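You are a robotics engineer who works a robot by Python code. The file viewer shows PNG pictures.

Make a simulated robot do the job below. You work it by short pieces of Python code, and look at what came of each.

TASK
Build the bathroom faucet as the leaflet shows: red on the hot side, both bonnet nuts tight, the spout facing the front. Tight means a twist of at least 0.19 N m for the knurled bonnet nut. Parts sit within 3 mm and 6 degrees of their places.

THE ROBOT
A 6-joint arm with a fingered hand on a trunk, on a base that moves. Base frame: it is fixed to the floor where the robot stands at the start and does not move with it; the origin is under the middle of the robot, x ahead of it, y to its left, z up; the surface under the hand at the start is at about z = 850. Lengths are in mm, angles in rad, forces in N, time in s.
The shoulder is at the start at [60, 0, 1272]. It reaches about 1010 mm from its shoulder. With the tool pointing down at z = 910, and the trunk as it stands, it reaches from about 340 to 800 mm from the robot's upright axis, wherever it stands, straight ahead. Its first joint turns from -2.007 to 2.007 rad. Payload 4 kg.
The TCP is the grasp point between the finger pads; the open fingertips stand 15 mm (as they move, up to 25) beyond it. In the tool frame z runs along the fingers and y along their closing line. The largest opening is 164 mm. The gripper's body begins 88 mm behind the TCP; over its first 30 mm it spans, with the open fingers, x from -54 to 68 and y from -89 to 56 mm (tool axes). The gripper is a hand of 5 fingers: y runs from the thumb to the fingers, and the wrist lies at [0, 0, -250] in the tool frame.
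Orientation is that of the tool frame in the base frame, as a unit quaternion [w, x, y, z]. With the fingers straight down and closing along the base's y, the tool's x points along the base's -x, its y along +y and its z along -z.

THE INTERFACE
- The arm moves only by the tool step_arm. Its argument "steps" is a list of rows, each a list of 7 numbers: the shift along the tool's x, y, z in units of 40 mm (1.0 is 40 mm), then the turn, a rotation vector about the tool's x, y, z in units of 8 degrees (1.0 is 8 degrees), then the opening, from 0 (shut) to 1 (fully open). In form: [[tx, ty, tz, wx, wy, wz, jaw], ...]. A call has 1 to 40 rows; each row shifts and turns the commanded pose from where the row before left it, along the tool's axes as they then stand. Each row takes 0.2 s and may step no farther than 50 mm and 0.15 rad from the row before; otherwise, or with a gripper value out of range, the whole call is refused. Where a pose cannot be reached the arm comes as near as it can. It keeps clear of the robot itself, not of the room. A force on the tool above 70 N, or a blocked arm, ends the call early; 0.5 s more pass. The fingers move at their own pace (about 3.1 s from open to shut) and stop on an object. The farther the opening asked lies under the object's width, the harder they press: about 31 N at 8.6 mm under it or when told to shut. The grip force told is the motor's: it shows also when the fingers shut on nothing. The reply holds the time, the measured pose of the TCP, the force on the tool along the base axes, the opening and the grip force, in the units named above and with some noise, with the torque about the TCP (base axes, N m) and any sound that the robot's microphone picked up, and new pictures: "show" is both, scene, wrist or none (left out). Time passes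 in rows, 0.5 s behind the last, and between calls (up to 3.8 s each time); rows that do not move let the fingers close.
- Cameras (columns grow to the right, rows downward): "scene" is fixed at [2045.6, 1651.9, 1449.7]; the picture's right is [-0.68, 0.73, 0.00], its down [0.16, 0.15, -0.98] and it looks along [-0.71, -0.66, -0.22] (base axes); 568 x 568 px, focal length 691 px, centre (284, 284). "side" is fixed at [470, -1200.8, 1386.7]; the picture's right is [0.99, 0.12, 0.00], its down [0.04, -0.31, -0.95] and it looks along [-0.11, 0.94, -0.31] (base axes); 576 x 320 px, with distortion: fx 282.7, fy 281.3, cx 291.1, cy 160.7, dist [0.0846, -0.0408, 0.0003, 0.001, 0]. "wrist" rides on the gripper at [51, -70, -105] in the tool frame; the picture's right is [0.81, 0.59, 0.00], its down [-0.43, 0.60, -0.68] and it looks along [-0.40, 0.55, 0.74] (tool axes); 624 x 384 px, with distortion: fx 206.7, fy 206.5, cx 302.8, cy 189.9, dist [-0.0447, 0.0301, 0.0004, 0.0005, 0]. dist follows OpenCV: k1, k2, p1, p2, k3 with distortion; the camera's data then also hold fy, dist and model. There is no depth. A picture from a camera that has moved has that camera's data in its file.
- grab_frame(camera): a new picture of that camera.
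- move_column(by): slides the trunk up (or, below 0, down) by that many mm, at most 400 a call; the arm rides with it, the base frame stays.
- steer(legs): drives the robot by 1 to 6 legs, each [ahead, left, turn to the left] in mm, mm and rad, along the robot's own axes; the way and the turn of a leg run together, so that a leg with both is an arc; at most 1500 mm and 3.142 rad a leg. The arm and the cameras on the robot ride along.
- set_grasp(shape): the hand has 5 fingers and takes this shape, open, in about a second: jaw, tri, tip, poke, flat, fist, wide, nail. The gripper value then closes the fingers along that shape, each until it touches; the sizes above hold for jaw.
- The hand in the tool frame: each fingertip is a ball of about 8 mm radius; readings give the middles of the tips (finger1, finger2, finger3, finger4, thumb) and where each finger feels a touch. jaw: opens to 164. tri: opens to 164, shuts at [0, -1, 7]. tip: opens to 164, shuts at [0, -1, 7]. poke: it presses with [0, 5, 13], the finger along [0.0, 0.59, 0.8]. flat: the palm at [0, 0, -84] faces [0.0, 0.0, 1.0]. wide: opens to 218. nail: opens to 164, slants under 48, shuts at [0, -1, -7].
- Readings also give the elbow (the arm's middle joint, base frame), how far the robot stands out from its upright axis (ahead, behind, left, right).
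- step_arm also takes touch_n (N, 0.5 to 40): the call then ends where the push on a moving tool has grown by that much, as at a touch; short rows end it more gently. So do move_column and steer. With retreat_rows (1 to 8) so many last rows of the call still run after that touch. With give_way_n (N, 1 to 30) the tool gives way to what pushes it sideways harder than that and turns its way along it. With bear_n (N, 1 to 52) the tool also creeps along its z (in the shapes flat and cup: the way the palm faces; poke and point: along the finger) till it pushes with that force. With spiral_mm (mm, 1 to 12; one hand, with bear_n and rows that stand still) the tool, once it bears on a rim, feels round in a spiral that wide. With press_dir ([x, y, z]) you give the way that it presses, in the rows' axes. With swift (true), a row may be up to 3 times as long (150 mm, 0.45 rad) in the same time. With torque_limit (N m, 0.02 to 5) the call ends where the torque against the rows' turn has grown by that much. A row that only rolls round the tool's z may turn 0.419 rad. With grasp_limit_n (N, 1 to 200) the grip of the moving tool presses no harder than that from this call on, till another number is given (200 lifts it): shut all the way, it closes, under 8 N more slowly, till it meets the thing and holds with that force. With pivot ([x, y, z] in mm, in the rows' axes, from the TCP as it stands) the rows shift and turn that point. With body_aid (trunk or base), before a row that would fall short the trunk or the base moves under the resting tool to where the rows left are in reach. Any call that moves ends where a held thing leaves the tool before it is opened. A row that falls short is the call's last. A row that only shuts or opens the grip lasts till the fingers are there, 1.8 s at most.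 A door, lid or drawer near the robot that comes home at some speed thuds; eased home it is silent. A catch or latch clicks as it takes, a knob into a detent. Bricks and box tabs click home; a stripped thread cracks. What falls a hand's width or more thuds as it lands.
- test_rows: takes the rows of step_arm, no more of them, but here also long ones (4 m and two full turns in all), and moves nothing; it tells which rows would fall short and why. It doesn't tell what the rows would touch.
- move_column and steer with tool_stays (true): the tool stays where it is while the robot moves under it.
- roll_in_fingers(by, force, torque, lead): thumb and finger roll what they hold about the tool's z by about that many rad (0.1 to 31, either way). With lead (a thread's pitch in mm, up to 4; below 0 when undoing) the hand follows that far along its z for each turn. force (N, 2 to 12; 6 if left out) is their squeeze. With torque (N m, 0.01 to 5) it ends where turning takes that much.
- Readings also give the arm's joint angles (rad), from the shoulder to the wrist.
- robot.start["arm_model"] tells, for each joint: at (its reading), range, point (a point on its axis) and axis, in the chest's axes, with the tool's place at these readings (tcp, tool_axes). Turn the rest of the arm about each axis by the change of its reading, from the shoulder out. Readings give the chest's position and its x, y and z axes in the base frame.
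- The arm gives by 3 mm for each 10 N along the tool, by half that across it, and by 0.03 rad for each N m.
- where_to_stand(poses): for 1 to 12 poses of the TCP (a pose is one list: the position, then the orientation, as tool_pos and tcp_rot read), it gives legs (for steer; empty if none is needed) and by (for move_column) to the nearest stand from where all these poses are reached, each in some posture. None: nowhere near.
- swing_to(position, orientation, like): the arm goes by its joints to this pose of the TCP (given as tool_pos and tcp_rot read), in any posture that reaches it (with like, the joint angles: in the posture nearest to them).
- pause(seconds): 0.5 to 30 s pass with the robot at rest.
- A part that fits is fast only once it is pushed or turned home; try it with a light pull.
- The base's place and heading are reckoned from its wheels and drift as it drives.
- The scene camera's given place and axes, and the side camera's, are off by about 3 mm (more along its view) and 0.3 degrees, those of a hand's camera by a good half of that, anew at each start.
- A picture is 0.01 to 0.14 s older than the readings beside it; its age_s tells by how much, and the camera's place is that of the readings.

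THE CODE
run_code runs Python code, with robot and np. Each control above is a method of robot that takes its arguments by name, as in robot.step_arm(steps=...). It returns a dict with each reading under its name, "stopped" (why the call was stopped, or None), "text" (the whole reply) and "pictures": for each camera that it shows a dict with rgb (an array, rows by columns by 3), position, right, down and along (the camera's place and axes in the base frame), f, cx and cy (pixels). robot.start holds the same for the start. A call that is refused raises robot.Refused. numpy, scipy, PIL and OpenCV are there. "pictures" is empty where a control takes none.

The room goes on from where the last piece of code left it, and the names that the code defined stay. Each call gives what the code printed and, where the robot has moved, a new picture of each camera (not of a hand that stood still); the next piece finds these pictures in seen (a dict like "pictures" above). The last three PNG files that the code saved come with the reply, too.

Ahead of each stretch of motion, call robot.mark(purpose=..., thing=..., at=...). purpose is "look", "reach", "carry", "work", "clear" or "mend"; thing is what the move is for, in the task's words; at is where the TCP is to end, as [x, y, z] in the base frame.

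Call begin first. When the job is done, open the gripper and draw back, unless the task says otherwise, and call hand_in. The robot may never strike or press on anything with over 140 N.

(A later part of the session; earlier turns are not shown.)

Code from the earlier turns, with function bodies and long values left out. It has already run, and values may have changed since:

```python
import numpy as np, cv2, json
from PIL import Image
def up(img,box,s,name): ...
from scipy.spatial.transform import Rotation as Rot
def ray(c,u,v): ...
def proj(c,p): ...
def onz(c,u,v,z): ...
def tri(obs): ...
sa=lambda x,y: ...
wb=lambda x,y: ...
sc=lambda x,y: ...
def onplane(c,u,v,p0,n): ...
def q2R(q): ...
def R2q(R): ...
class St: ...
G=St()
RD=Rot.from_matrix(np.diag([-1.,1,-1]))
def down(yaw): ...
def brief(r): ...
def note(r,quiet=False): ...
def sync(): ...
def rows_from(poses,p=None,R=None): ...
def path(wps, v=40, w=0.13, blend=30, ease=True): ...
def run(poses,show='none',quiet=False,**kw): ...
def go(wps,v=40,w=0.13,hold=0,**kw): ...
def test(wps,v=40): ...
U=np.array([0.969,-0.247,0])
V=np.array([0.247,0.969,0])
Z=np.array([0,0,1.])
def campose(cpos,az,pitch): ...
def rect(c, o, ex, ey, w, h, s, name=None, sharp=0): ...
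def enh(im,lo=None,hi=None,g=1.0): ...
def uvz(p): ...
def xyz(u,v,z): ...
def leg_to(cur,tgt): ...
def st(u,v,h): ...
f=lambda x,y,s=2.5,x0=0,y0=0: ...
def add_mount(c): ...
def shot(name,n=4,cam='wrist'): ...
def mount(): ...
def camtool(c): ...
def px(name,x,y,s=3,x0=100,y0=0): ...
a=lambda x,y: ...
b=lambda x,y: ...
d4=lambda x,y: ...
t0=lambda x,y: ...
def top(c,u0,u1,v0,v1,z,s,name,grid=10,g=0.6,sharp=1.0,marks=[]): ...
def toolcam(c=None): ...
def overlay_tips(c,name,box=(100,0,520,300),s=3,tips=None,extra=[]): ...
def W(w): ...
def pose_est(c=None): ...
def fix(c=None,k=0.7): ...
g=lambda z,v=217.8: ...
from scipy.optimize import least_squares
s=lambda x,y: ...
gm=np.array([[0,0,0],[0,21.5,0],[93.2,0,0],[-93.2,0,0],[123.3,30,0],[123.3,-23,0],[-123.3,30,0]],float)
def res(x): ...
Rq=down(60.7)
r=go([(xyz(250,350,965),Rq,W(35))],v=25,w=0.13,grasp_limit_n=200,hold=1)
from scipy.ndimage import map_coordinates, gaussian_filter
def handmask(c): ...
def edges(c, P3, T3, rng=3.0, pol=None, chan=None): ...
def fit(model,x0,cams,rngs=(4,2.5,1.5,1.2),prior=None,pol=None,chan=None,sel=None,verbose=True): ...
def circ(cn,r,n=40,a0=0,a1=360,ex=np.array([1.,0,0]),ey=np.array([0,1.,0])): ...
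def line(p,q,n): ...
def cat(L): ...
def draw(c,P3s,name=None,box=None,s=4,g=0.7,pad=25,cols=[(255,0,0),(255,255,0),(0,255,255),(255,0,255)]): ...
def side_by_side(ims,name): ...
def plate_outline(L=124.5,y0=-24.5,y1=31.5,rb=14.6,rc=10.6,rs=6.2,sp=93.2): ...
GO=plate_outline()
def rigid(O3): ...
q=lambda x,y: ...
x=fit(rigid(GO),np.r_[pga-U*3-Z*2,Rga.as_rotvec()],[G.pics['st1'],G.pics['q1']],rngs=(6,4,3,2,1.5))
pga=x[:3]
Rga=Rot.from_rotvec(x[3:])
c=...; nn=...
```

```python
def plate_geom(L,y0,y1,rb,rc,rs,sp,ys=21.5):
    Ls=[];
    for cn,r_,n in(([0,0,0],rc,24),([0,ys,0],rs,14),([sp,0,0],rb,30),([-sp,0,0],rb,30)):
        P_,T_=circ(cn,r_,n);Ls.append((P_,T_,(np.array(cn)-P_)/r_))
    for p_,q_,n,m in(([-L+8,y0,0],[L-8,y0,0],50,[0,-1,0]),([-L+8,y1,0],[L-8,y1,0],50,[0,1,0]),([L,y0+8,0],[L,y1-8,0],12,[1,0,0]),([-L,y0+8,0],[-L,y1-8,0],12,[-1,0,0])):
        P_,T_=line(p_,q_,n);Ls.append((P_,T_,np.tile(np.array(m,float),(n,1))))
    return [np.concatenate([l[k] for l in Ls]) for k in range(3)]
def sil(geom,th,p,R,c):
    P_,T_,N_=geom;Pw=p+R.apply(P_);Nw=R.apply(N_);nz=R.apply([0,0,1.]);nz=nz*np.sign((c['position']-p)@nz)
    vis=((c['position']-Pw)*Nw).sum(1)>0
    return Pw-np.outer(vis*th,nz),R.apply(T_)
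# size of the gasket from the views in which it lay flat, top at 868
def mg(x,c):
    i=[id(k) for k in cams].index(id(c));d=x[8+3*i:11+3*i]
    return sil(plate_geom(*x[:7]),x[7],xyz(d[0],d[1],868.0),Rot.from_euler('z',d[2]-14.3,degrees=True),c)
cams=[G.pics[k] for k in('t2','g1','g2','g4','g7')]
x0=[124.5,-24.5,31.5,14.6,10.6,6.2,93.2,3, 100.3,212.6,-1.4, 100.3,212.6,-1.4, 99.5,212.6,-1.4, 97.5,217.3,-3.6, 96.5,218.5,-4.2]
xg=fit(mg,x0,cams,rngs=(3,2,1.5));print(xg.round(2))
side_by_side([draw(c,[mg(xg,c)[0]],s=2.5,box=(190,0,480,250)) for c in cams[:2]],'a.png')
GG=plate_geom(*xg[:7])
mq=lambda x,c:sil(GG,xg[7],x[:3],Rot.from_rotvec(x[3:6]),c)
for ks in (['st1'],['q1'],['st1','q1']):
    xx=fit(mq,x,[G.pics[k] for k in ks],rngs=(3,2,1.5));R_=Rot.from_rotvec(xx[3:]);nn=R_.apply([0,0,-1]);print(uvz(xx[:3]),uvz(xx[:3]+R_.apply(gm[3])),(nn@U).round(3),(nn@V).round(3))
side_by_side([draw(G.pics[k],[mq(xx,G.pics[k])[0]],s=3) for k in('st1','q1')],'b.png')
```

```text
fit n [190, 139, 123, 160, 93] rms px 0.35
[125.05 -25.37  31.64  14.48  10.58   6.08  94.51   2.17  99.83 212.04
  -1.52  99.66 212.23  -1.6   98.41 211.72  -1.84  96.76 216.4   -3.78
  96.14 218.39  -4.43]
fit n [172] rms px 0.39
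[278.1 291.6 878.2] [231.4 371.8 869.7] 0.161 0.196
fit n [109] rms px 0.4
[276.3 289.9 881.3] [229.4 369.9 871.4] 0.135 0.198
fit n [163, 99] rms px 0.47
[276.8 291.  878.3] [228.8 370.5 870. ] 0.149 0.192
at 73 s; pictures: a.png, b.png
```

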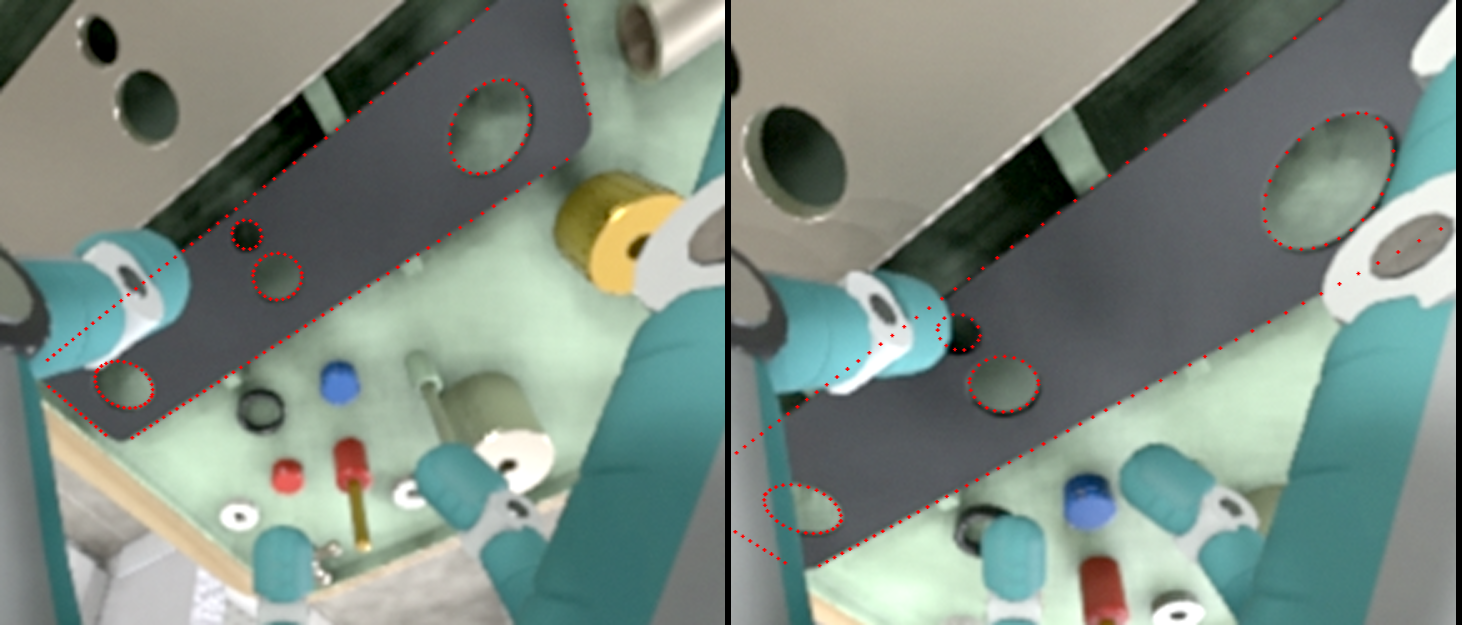

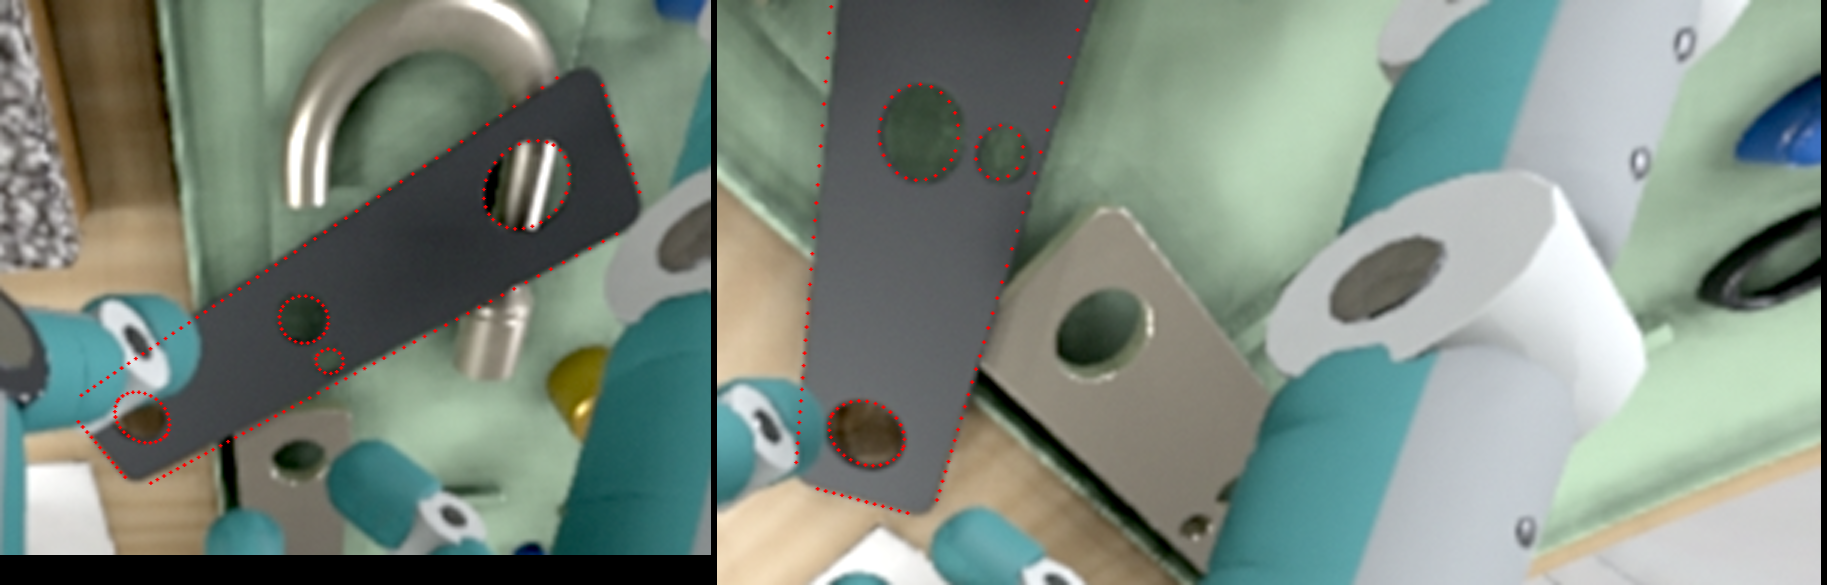

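```python
def frame(zt,yt):
    zt=np.array(zt,float);zt/=np.linalg.norm(zt);yt=np.array(yt,float);yt=yt-zt*(yt@zt);yt/=np.linalg.norm(yt)
    return Rot.from_matrix(np.stack([np.cross(yt,zt),yt,zt],1))
def az(a): return np.cos(np.radians(a))*U+np.sin(np.radians(a))*V
def corner_grasp(xx):
    R_=Rot.from_rotvec(xx[3:6]);hole=xx[:3]+R_.apply([-94.5,0,1.1]);dq=R_.apply([-0.7,0.714,0]);n=R_.apply([0,0,-1.])
    Rt=frame(-(n-0.07*az(75)),dq);return hole+dq*27.4-Rt.apply([0,0,6.2]),Rt
pq,Rq=corner_grasp(xx);print(uvz(pq),(Rq*RD.inv()).as_euler('ZYX',degrees=True))
zq=Rq.apply([0,0,1.])
for t in G.last['fingertips']: print(uvz(pq+Rq.apply(t)))
fix(G.pics['q1'],0.5)
r=go([(pq-zq*45,Rq,W(35)),(pq-zq*18,Rq,W(35),12)],v=22,hold=1)
c=shot('q2');print(uvz(G.p),uvz(r['tool_pos']),uvz(camtool(c)[0]))
x2=fit(mq,xx,[c],rngs=(6,4,3,2,1.5));R_=Rot.from_rotvec(x2[3:]);nn=R_.apply([0,0,-1]);print(uvz(x2[:3]),uvz(x2[:3]+R_.apply(gm[3])),(nn@U).round(3),(nn@V).round(3))
draw(c,[mq(x2,c)[0]],'a.png',box=(180,0,440,260),s=4)
```

```text
[202.4 379.  877.6] [62.01530083  8.88251003  5.67950985]
[212.4 264.4 902.4]
[179.  368.4 874.5]
[184.9 397.  870.6]
[266.  479.  867.9]
[226.4 371.6 868.9]
{'t': 74.9, 'stopped': None, 'tool_pos': [757.0, 165.1, 895.0], 'wrist_force': [-0.1, -1.0, 0.2], 'wrist_torque': [0.02, 0.01, -0.02], 'grip_width': 36.3, 'finger_force': 0.1}
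   yaw/tilt [62.3  8.7  5.6] joints [0.391, 0.627, 0.0, 1.747, 0.257, 0.716, -0.37]
    joints allow a turn about the tool's z of : [3.316, -2.618]
[204.8 381.3 895.3] [205.8 382.8 895. ] [207.  382.2 893.4]
fit n [60] rms px 0.31
[277.2 290.8 878.4] [230.2 370.9 869.9] 0.148 0.19
at 75 s; pictures: scene, wrist, side, a.png
```

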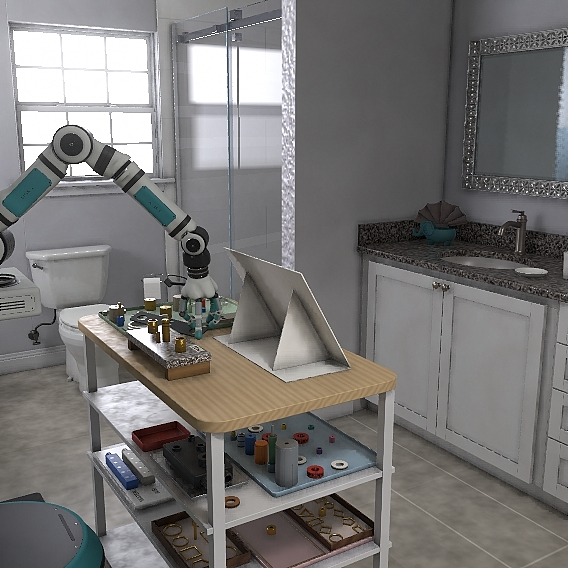

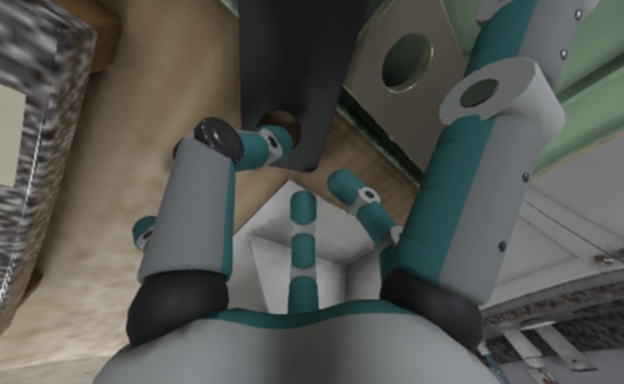

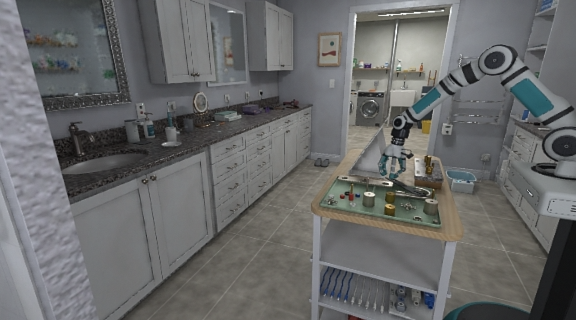

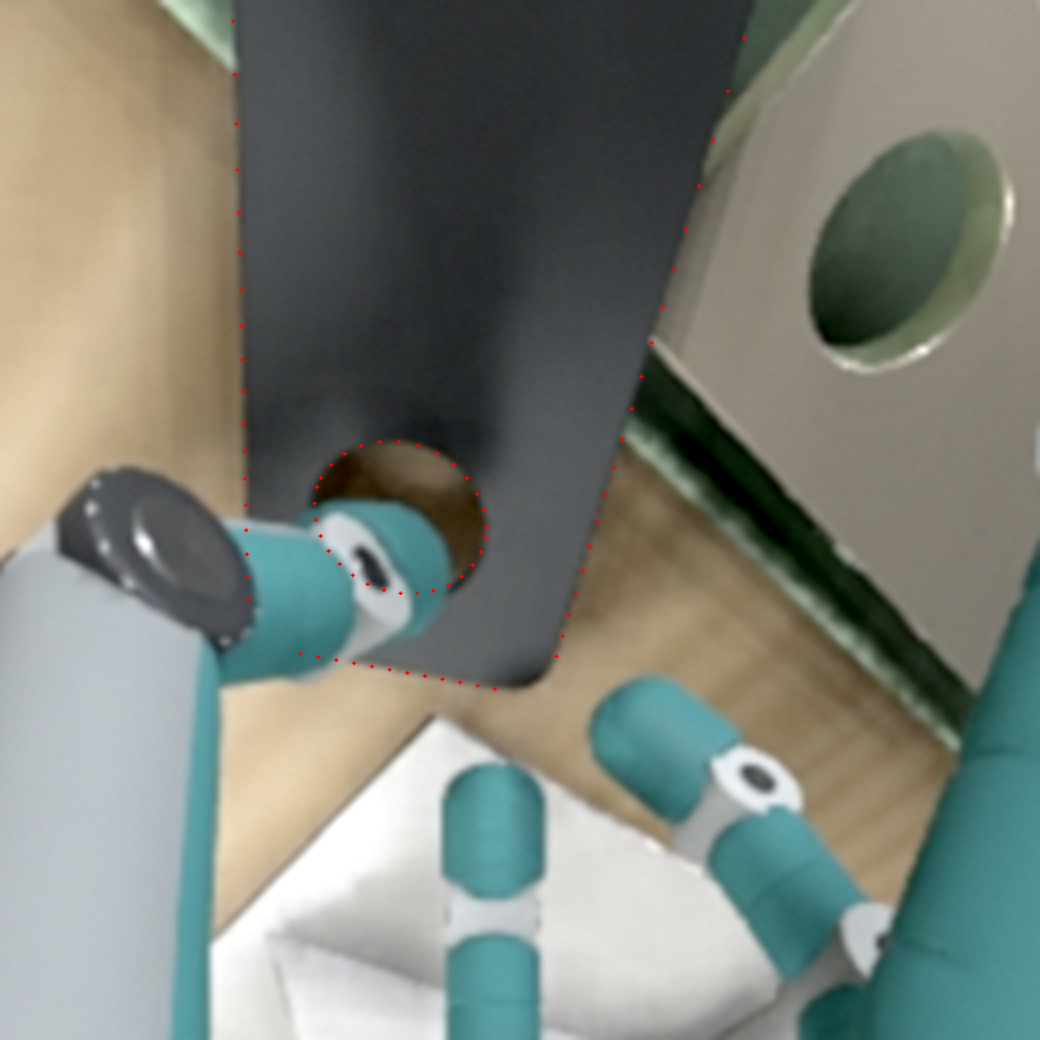

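```python
for k in ('g9','g11'):
    cc=toolcam(G.pics[k]);cc.pop('hm',None)
    xt=fit(mq,np.r_[0,-1,3.7,Rot.from_euler('x',180,degrees=True).as_rotvec()],[cc],rngs=(5,3,2,1.5));Rt=Rot.from_rotvec(xt[3:])
    print(k,[(xt[:3]+Rt.apply(t)).round(1) for t in ([100,31.6,0],[0,31.6,0],[-100,31.6,0],[20,-25.4,0],[-20,-25.4,0])])
print(mount()[0],len(G.mount))
```

```text
fit n [105] rms px 0.37
g9 [array([ 99.7, -31.9,   2.5]), array([ -0.3, -31.9,   3. ]), array([-100.3,  -31.9,    3.6]), array([19.7, 25.1,  1.7]), array([-20.3,  25.1,   1.9])]
fit n [101] rms px 0.38
g11 [array([ 99.8, -33. ,   3.9]), array([ -0.2, -32.9,   4.5]), array([-100.2,  -32.9,    5.1]), array([19.8, 23.9, -0. ]), array([-20.2,  23.9,   0.2])]
[  51.03249021  -68.82536582 -104.9263005 ] 23
at 75 s; pictures: none, as the robot has not moved
```

```python
G.p=camtool(c)[0]
pq,Rq=corner_grasp(x2);zq=Rq.apply([0,0,1.]);pq=pq+zq*0.6
r=run([(pq-zq*12,Rq,W(35)),(pq-zq*6,Rq,W(35)),(pq,Rq,W(35))],touch_n=4);print(r['fingertips'])
if not r['stopped']:
    r=run([(pq,Rq,0)]*2,grasp_limit_n=20);print(r['fingertips'])
```

```text
{'t': 76.0, 'stopped': None, 'tool_pos': [751.7, 162.9, 878.0], 'wrist_force': [-0.6, -0.3, -0.3], 'wrist_torque': [-0.01, -0.01, 0.0], 'grip_width': 36.3, 'finger_force': 0.0}
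   yaw/tilt [61.5  8.7  5.4] joints [0.384, 0.663, 0.0, 1.74, 0.264, 0.686, -0.356]
    joints allow a turn about the tool's z of : [3.316, -2.618]
[[111.5, -35.9, -11.3], [15.2, 19.6, 7.4], [-14.2, 20.7, 6.9], [-112.3, -37.2, -11.5], [0.2, -25.8, 6.3]]
{'t': 77.7, 'stopped': None, 'tool_pos': [751.9, 162.9, 878.2], 'wrist_force': [-0.6, 1.2, -0.7], 'wrist_torque': [0.02, 0.02, 0.02], 'grip_width': 20.4, 'finger_force': 13.7}
   yaw/tilt [61.5  8.7  5.3] joints [0.384, 0.663, 0.0, 1.74, 0.264, 0.686, -0.358]
    mean force : [-0.02, 0.09, 0.03]
    touch : [None, [6.1, 8.9, 6.5], [-6.1, 11.0, 5.7], None, [0.8, -12.7, 4.7]]
    joints allow a turn about the tool's z of : [3.316, -2.618]
[[99.6, -32.8, -0.7], [10.4, 13.3, 6.2], [-9.4, 12.9, 6.0], [-98.6, -31.7, -0.4], [0.2, -16.4, 4.7]]
at 78 s; pictures: scene, wrist, side
```

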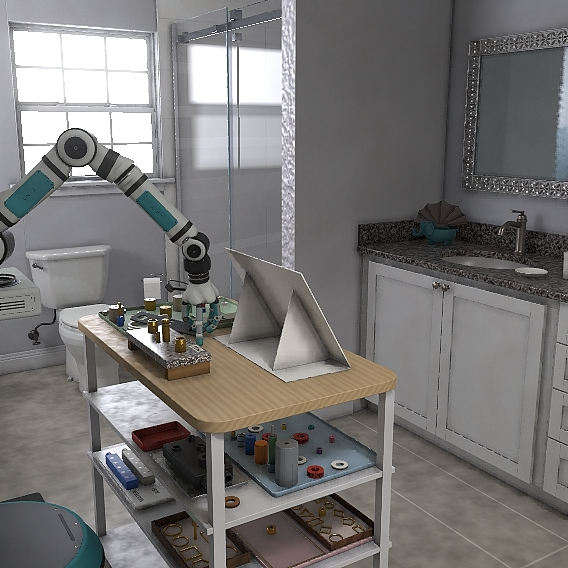

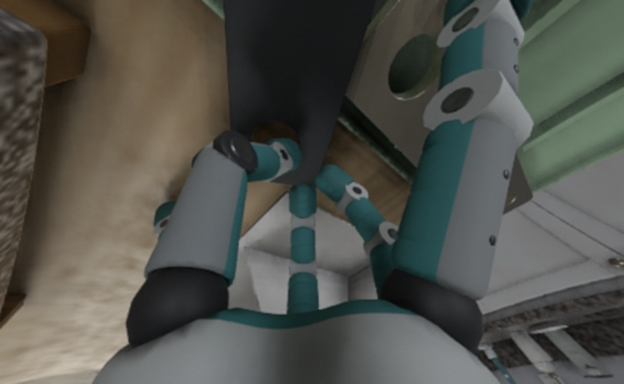

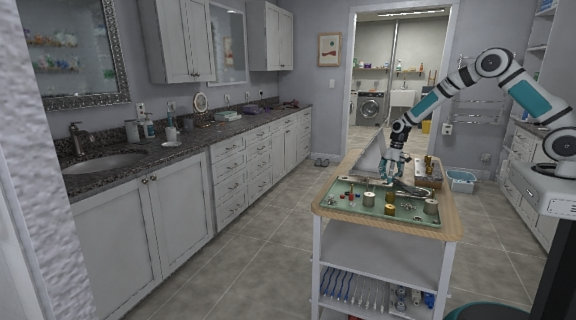

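```python
def held(name,x0=None,rngs=(6,4,3,2,1.5)):
    c=shot(name);cc=toolcam(c)
    xt=fit(mq,x0,[cc],rngs=rngs);return xt,cc
R2=Rot.from_rotvec(x2[3:]);xh0=np.r_[Rq.inv().apply(x2[:3]-pq),(Rq.inv()*R2).as_rotvec()]
r=run([(pq+Z*3,Rq,0),(pq+Z*8,Rq,0),(pq+Z*15,Rq,0),(pq+Z*15,Rq,0),(pq+Z*15,Rq,0)]);print(r['fingertips'])
xh,cc=held('q3',xh0)
for xx_ in(xh0,xh):
    Rt=Rot.from_rotvec(xx_[3:]);print(xx_[:3].round(1),(xx_[:3]+Rt.apply([-94.5,0,0])).round(1),Rt.apply([0,0,1]).round(3))
draw(cc,[mq(xh,cc)[0]],'a.png',box=(180,0,440,260),s=4)
```

```text
{'t': 79.1, 'stopped': None, 'tool_pos': [752.5, 163.3, 892.7], 'wrist_force': [1.1, 0.0, -0.7], 'wrist_torque': [0.06, 0.0, 0.0], 'grip_width': 20.4, 'finger_force': 13.6}
   yaw/tilt [61.5  8.6  5.5] joints [0.382, 0.634, 0.0, 1.742, 0.253, 0.71, -0.344]
    mean force : [-0.24, -0.3, -0.23]
    touch : [None, [6.1, 9.1, 5.9], [-5.9, 10.2, 6.3], None, [1.7, -11.6, 5.0]]
    joints allow a turn about the tool's z of : [3.316, -2.618]
[[88.4, -28.8, 5.1], [10.4, 13.3, 6.2], [-9.4, 12.9, 6.0], [-89.7, -28.6, 5.2], [0.2, -16.4, 4.7]]
code40:26: RuntimeWarning: invalid value encountered in cast
  ii=np.clip(uv.round().astype(int),0,[Wd-1,H-1]);ok&=~c['hm'][ii[:,1],ii[:,0]]
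fit n [51] rms px 0.28
[ 67.2 -93.6  -0.2] [ -0.1 -27.4   4.5] [ 0.069 -0.     0.998]
[ 69.9 -93.6   7.7] [  1.2 -28.8   3.5] [-0.063 -0.003  0.998]
at 79 s; pictures: scene, wrist, side, a.png
```

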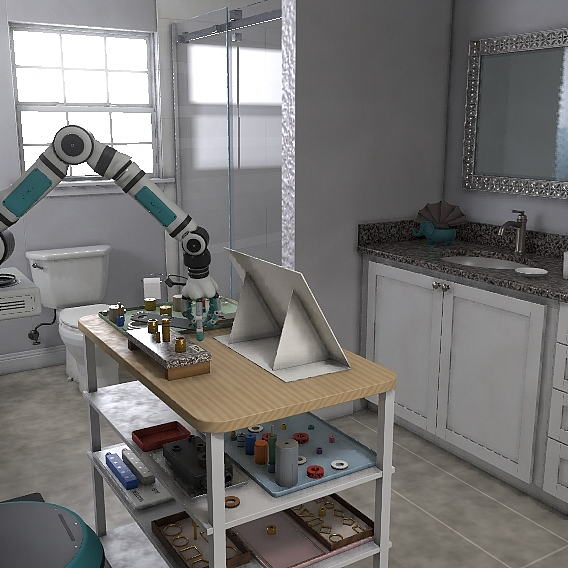

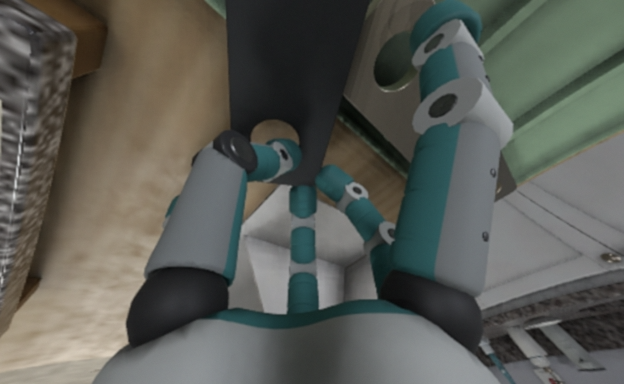

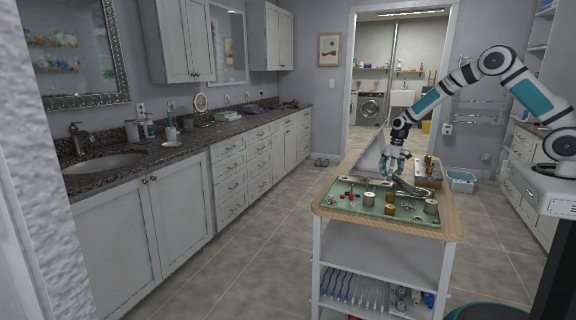

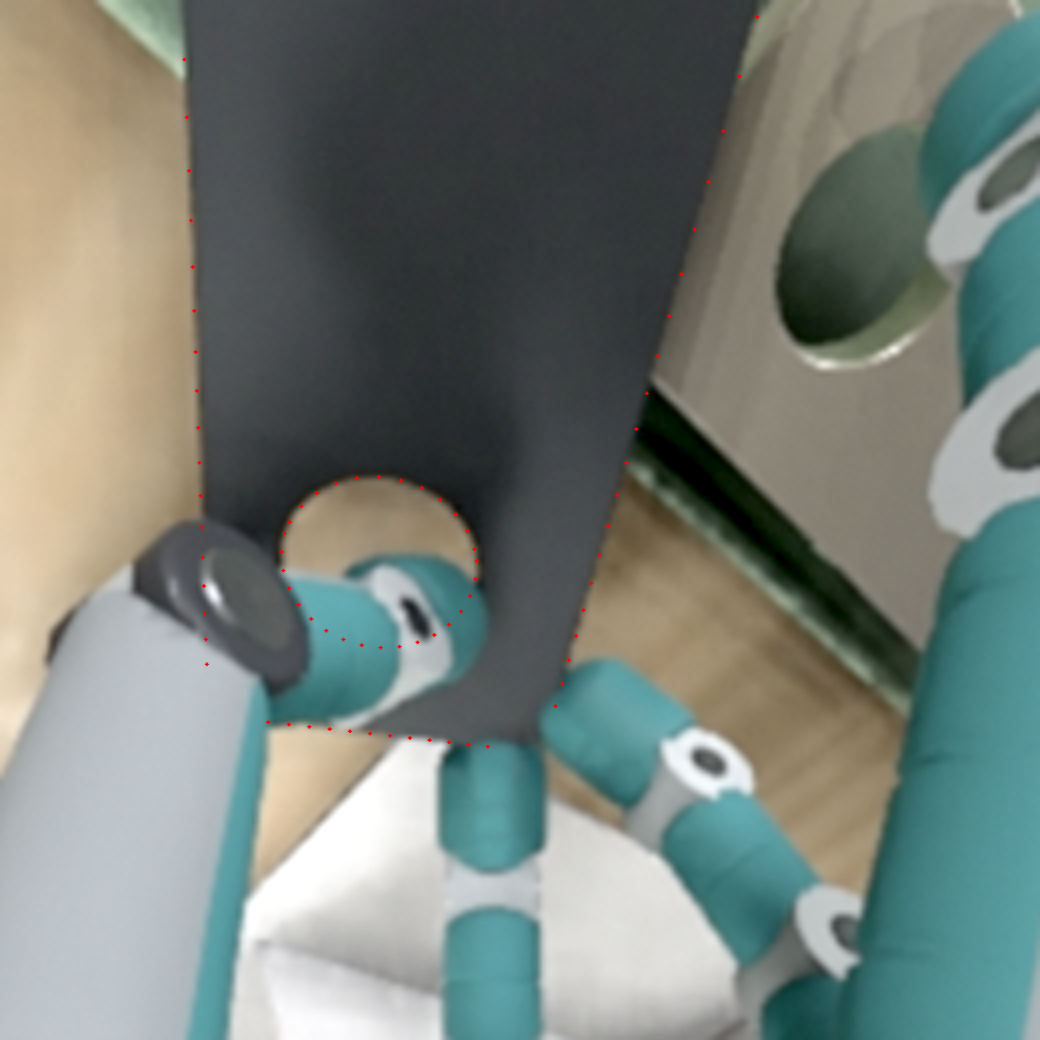

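```python
r=run([(pq+Z*21,Rq,0),(pq+Z*28,Rq,0),(pq+Z*35,Rq,0),(pq+Z*35,Rq,0),(pq+Z*35,Rq,0)]);print(r['fingertips'])
xh,cc=held('q4',xh)
Rt=Rot.from_rotvec(xh[3:]);print(xh[:3].round(1),(xh[:3]+Rt.apply([-94.5,0,0])).round(1),Rt.apply([0,0,1]).round(3))
print('far hole',uvz(G.p+G.R.apply(xh[:3]+Rt.apply([94.5,0,0]))))
draw(cc,[mq(xh,cc)[0]],'a.png',box=(180,0,440,260),s=4)
sd_=shot('d_q4',8,'side');up(sd_['rgb'],(345,140,455,220),9,'c.png')
```

```text
{'t': 80.2, 'stopped': None, 'tool_pos': [752.1, 162.1, 913.0], 'wrist_force': [-0.9, -1.1, 0.3], 'wrist_torque': [0.04, 0.0, 0.01], 'grip_width': 20.5, 'finger_force': 13.9}
   yaw/tilt [61.5  8.6  5.5] joints [0.382, 0.597, 0.0, 1.744, 0.244, 0.744, -0.332]
    mean force : [-0.12, -0.19, -0.67]
    touch : [None, [6.1, 8.9, 6.1], [-6.1, 9.9, 6.2], None, [0.6, -11.8, 5.0]]
    joints allow a turn about the tool's z of : [3.316, -2.618]
[[88.4, -28.8, 5.1], [10.4, 13.3, 6.2], [-9.4, 12.9, 6.0], [-89.7, -28.6, 5.2], [0.2, -16.4, 4.7]]
fit n [53] rms px 0.28
[ 69.9 -93.3  12.8] [  1.3 -28.9   4.4] [-0.103  0.019  0.995]
far hole [318.5 203.1 897.3]
at 80 s; pictures: scene, wrist, side, a.png, c.png
```

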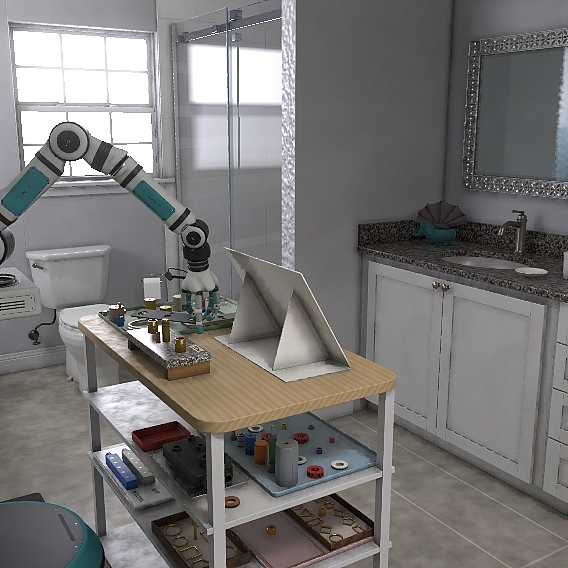

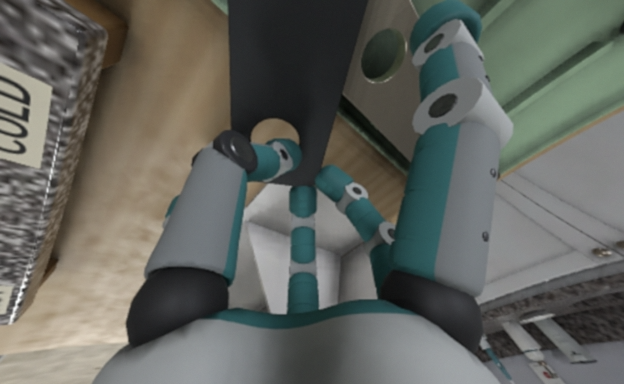

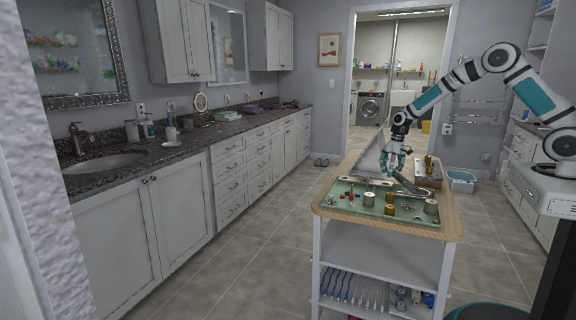

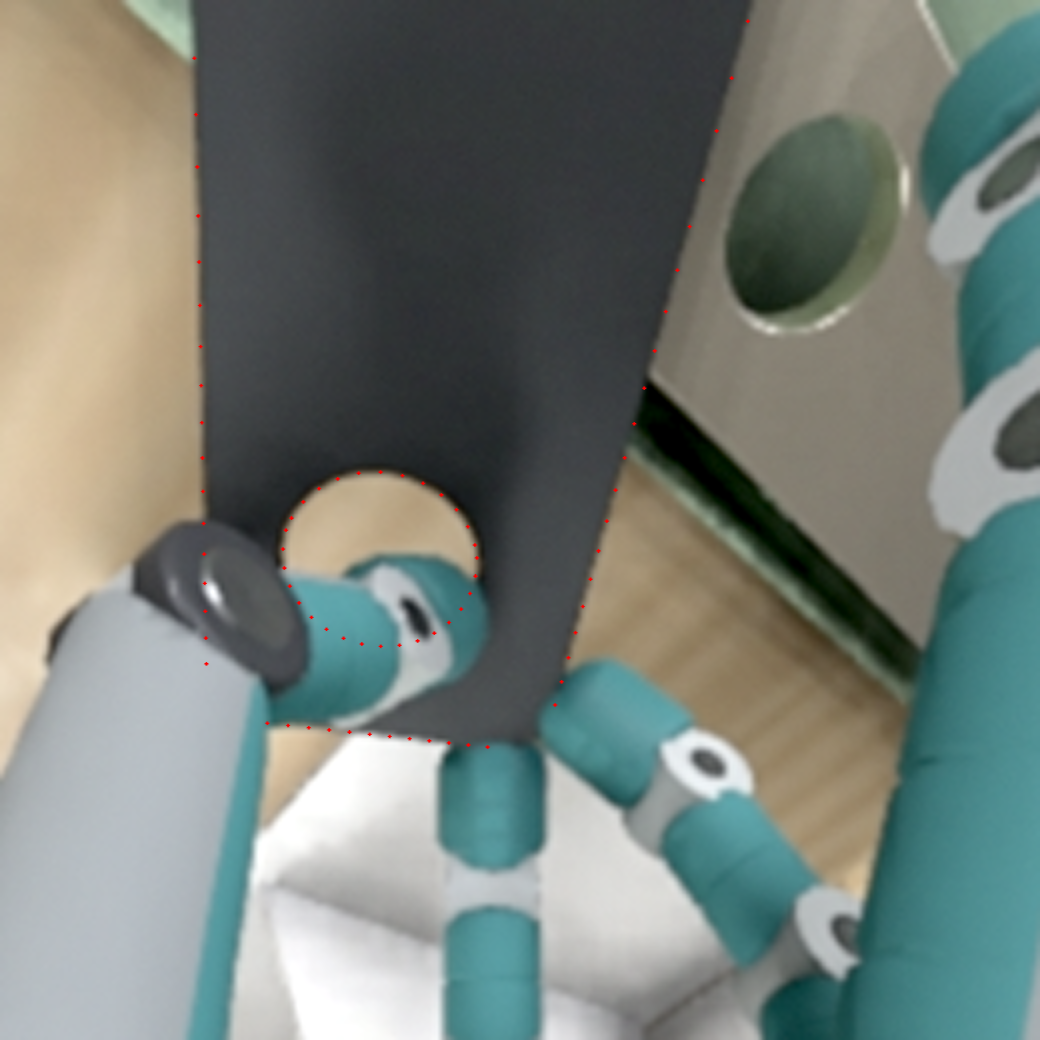

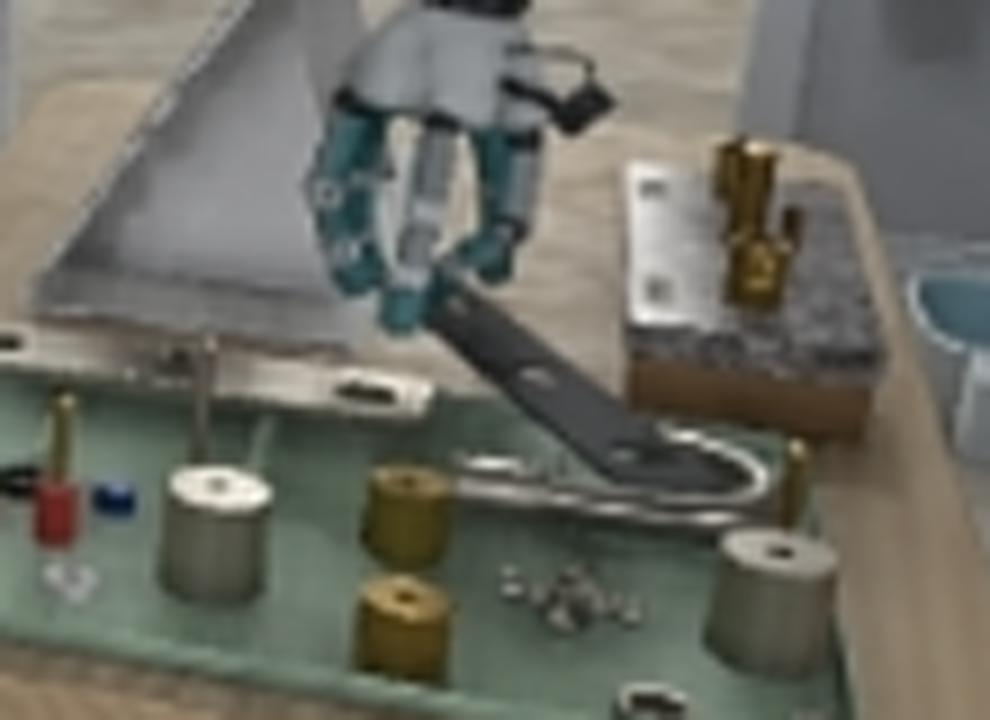

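```python
r=note(robot.pause(seconds=1.0));print(r['fingertips'])
xh,cc=held('q5',xh,rngs=(3,2,1.5))
Rt=Rot.from_rotvec(xh[3:]);print(xh[:3].round(1),(xh[:3]+Rt.apply([-94.5,0,0])).round(1),Rt.apply([0,0,1]).round(3))
# the stone, from the views so far
def mcirc(x,c): return circ(x[:3],x[3],40)
for nm in ('st1','q1'):
    print(nm,uvz(G.pics[nm]['position']))
s_=lambda x,y:px('st1',x,y,3,60,0)
print('cold top',uvz(tri([s_(270,176),(G.pics['q1'],92,128)])[0]))
print('stone corner',uvz(onz(*s_(565,330),903)),uvz(onz(G.pics['q1'],225,97,903)))
```

```text
{'t': 81.2, 'stopped': None, 'tool_pos': [752.2, 162.0, 913.1], 'wrist_force': [0.3, -0.5, -1.2], 'wrist_torque': [0.05, 0.03, 0.03], 'grip_width': 20.3, 'finger_force': 14.3}
   yaw/tilt [61.5  8.6  5.5] joints [0.382, 0.595, 0.0, 1.744, 0.244, 0.744, -0.332]
    mean force : [0.11, 0.05, -1.02]
    touch : [None, [5.6, 9.1, 5.9], [-5.2, 10.0, 6.7], None, [1.1, -12.1, 5.9]]
[[88.4, -28.8, 5.1], [10.4, 13.3, 6.2], [-10.0, 13.4, 6.0], [-89.7, -28.6, 5.2], [0.2, -16.4, 4.7]]
fit n [52] rms px 0.27
[ 69.9 -93.4  12. ] [  1.2 -28.9   4.3] [-0.097  0.016  0.995]
st1 [ 399.3  307.8 1123.1]
q1 [ 302.4  281.4 1070.5]
cold top [378.9 427.7 934.3]
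stone corner [320.  371.5 903. ] [316.7 362.9 903. ]
at 81 s; pictures: scene, wrist, side
```

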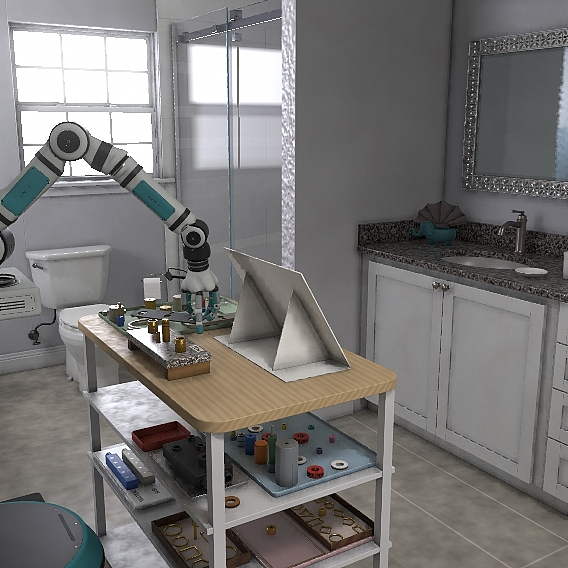

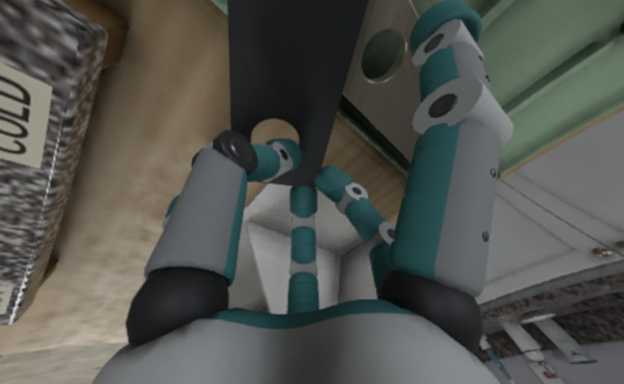

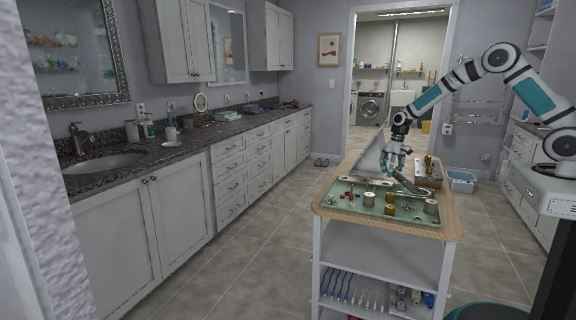

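```python
fix(G.pics['q5'],0.5)
def rotz(a): return Rot.from_euler('z',a,degrees=True)
Rh=Rot.from_rotvec(xh[3:])
def gas_world(p,R): return [uvz(p+R.apply(xh[:3]+Rh.apply(t))) for t in ([-125,0,0],[0,0,0],[125,0,0])]
print(gas_world(G.p,G.R))
Rq2=rotz(2)*Rq
robot.mark(purpose='mend',thing='gasket',at=xyz(312,791,875).tolist())
wps=[(xyz(222,385,965),Rq,0,16),(xyz(262,450,1000),Rq,0,22),(xyz(295,700,1000),Rq2,0,26)]
for w_ in wps: print(gas_world(w_[0],w_[1]))
r=go(wps);print(r['fingertips'])
c=shot('q6');up(enh(c['rgbf'],g=0.7),(0,0,420,300),3,'a.png')
top(c,280,500,540,760,903,4.5,'b.png')
```

```text
[array([216.2, 396.8, 906.8]), array([274.4, 286.3, 902.7]), array([332.6, 175.8, 898.5])]
[array([234.7, 402.7, 959.2]), array([292.9, 292.1, 955.1]), array([351.2, 181.6, 950.9])]
[array([274.7, 467.7, 994.2]), array([332.9, 357.1, 990.1]), array([391.1, 246.6, 985.9])]
[array([307.1, 718.1, 994.2]), array([369.1, 609.7, 990.1]), array([431.2, 501.2, 985.9])]
{'t': 86.1, 'stopped': None, 'tool_pos': [919.0, 451.0, 998.8], 'wrist_force': [0.0, 0.7, -0.2], 'wrist_torque': [0.05, 0.02, 0.03], 'grip_width': 21.2, 'finger_force': 20.1}
   yaw/tilt [63.5  8.8  5.3] joints [0.888, 0.836, 0.0, 1.089, 0.188, 1.248, -0.759]
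    touch : [None, [6.1, 8.4, 5.8], [-5.4, 9.7, 6.3], None, [0.2, -12.4, 5.4]]
    joints allow a turn about the tool's z of : [3.665, -2.094]
[[88.4, -28.8, 5.1], [10.4, 13.3, 6.2], [-8.8, 13.1, 5.1], [-89.7, -28.6, 5.2], [0.2, -16.4, 4.7]]
at 86 s; pictures: scene, wrist, side, a.png, b.png
```

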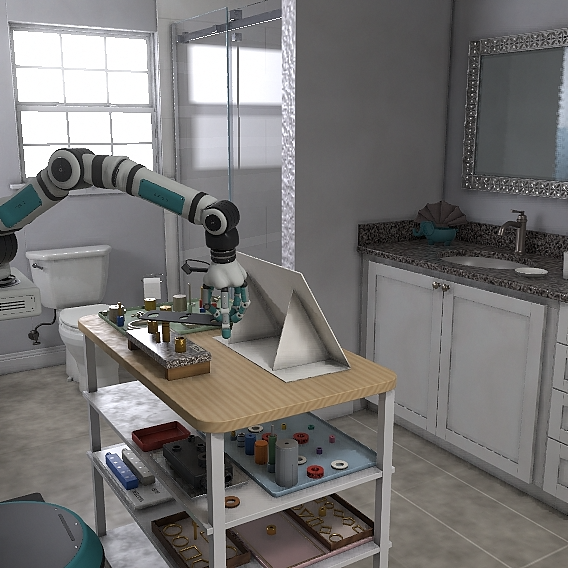

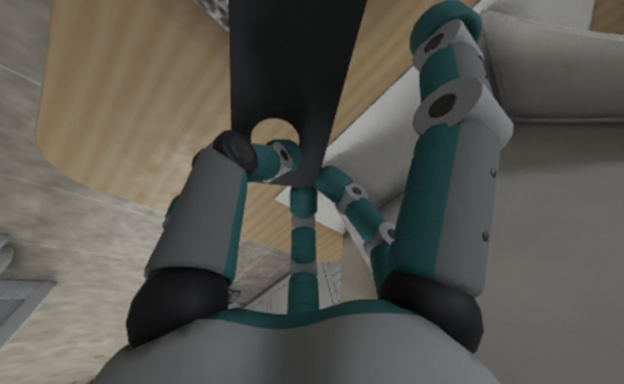

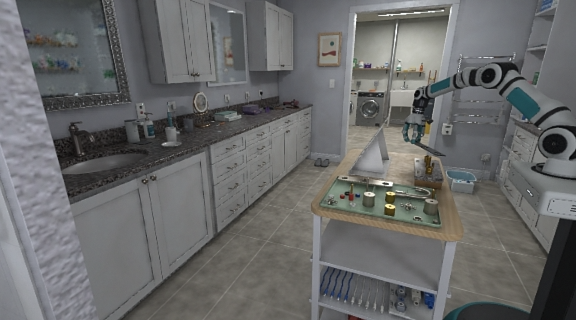

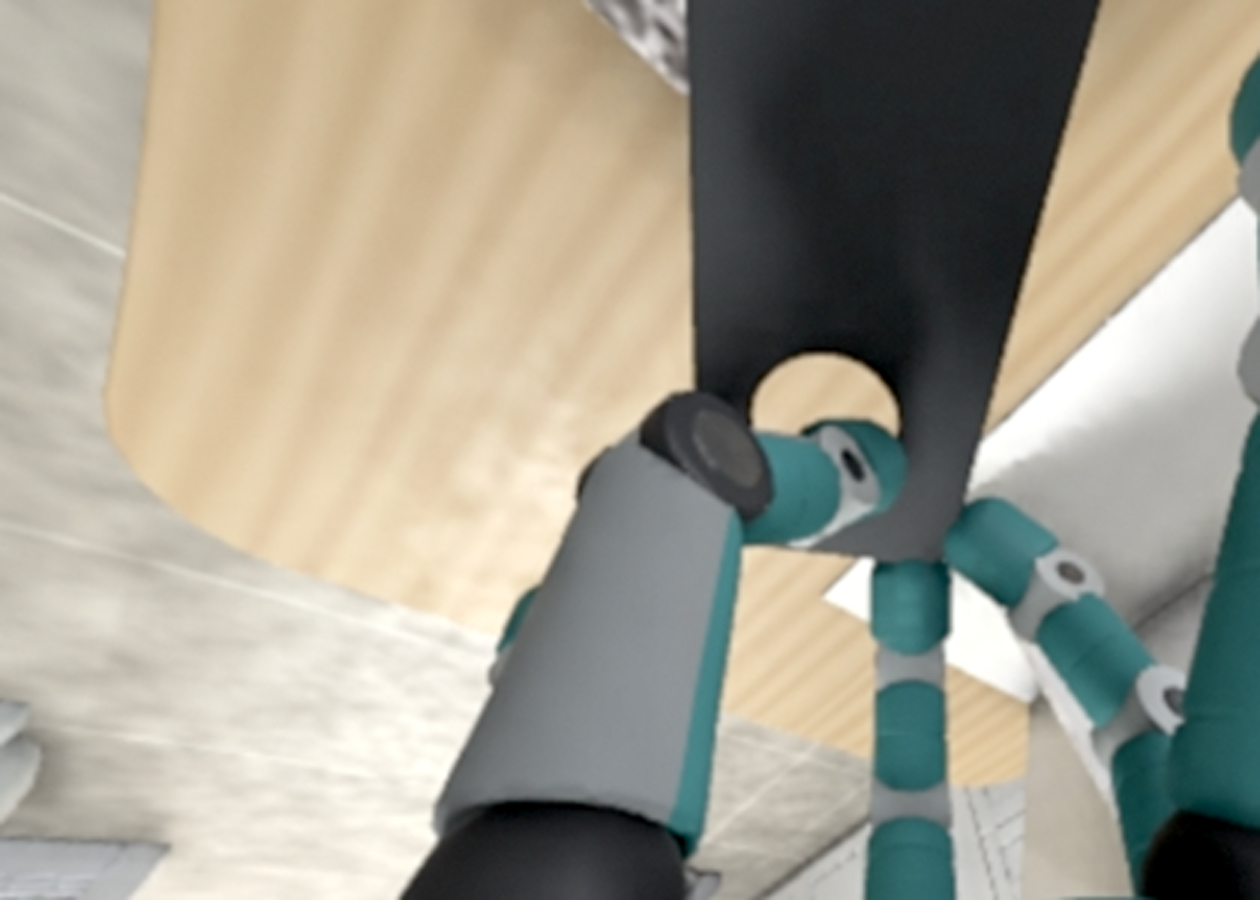

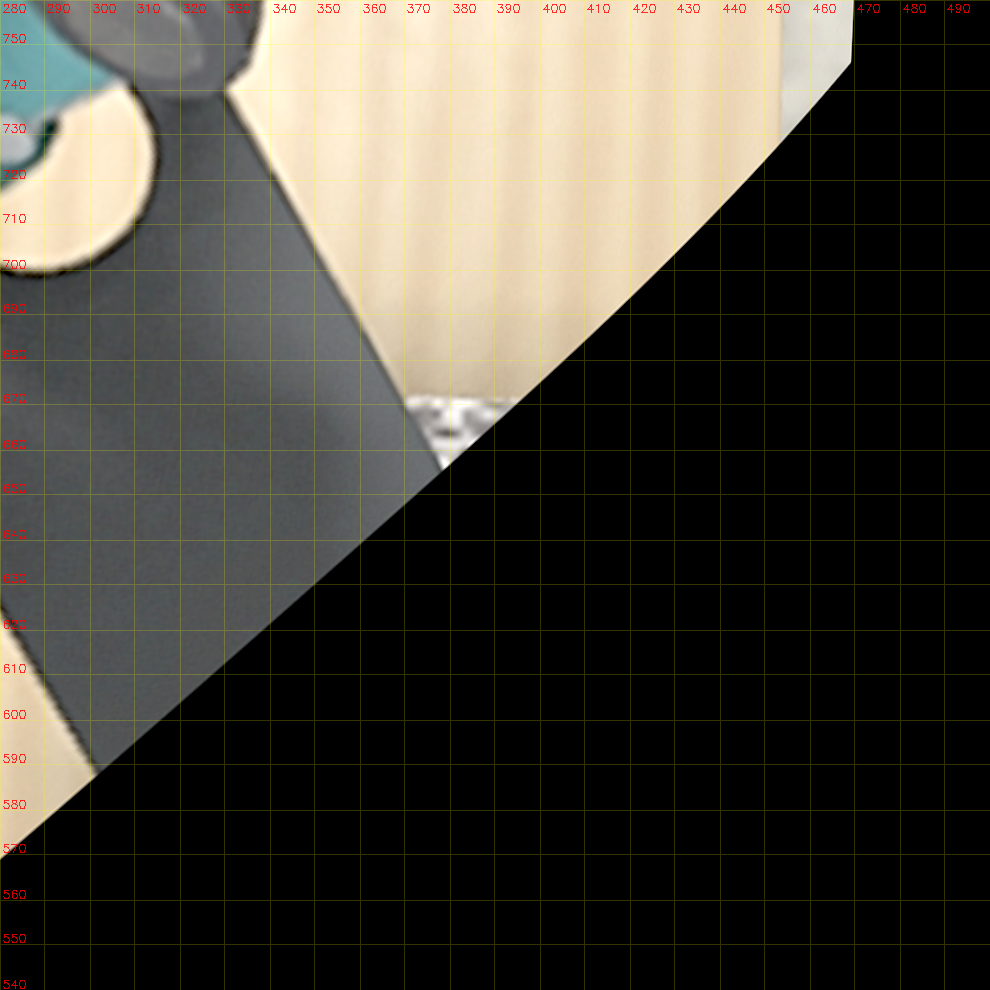

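```python
fix(c,0.5)
Rq3=rotz(4)*Rq2
holeT=xh[:3]+Rh.apply([-94.5,0,0])
def tcp_for(R,hw): return hw-R.apply(holeT)
for zt in (905,885,872):
    p_=tcp_for(Rq3,xyz(344,792,zt));print(uvz(p_),gas_world(p_,Rq3),[uvz(p_+Rq3.apply(t))[2] for t in r['fingertips']])
print(robot.test_rows(steps=rows_from([(tcp_for(Rq3,xyz(344,792,960)),Rq3,0),(p_,Rq3,0)]))['text'])
# pinch poses
nr=np.array([0,0,1.])+0.33*V;nr/=np.linalg.norm(nr)
ax=az(124);ax=ax-Z*(ax@nr)/nr[2];ax/=np.linalg.norm(ax)
side_=np.cross(nr,ax)
zt=ax*np.cos(np.radians(8))-nr*np.sin(np.radians(8))
pp=xyz(460,619,921)
for sg in (1,-1):
    Rp=frame(zt,sg*nr)
    print(sg,robot.test_rows(steps=rows_from([(pp+Z*120,down(25),0),(pp,Rp,0)]))['text'])
```

```text
[316.2 798.4 911.8] [array([327. , 817.3, 906. ]), array([396.5, 713.5, 901.8]), array([466. , 609.6, 897.7])] [np.float64(917.6), np.float64(908.6), np.float64(906.7), np.float64(890.1), np.float64(905.6)]
[316.2 798.4 891.8] [array([327. , 817.3, 886. ]), array([396.5, 713.5, 881.8]), array([466. , 609.6, 877.7])] [np.float64(897.6), np.float64(888.6), np.float64(886.7), np.float64(870.1), np.float64(885.6)]
[316.2 798.4 878.8] [array([327. , 817.3, 873. ]), array([396.5, 713.5, 868.8]), array([466. , 609.6, 864.7])] [np.float64(884.6), np.float64(875.6), np.float64(873.7), np.float64(857.1), np.float64(872.6)]
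would fall short: row 1 (row 1: joint 5 at its end (1 is at the shoulder); short by 19.0 mm and 0.017 rad; another posture of the arm reaches the last pose; with body_aid the robot looks for a place from which the rows are in reach)
fingertips at the last pose, as now bent (base frame): [[958.0, 447.0, 886.0], [949.0, 535.0, 877.0], [957.0, 553.0, 875.0], [1025.0, 609.0, 858.0], [980.0, 533.0, 873.0]]
1 would fall short: row 2 (row 2: the arm can't take that pose from this posture; short by 58.0 mm and 0.576 rad; another posture of the arm reaches the last pose; with body_aid the robot looks for a place from which the rows are in reach)
fingertips at the last pose, as now bent (base frame): [[975.0, 297.0, 909.0], [1050.0, 339.0, 933.0], [1068.0, 343.0, 930.0], [1142.0, 349.0, 879.0], [1059.0, 328.0, 906.0]]
-1 would fall short: row 2 (row 2: joint 3, 4 at its end (1 is at the shoulder); short by 12.0 mm and 0.297 rad; another posture of the arm reaches the last pose; with body_aid the robot looks for a place from which the rows are in reach)
fingertips at the last pose, as now bent (base frame): [[1144.0, 373.0, 931.0], [1068.0, 333.0, 906.0], [1050.0, 327.0, 910.0], [976.0, 322.0, 961.0], [1060.0, 342.0, 935.0]]
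at 86 s; pictures: scene, wrist, side
```

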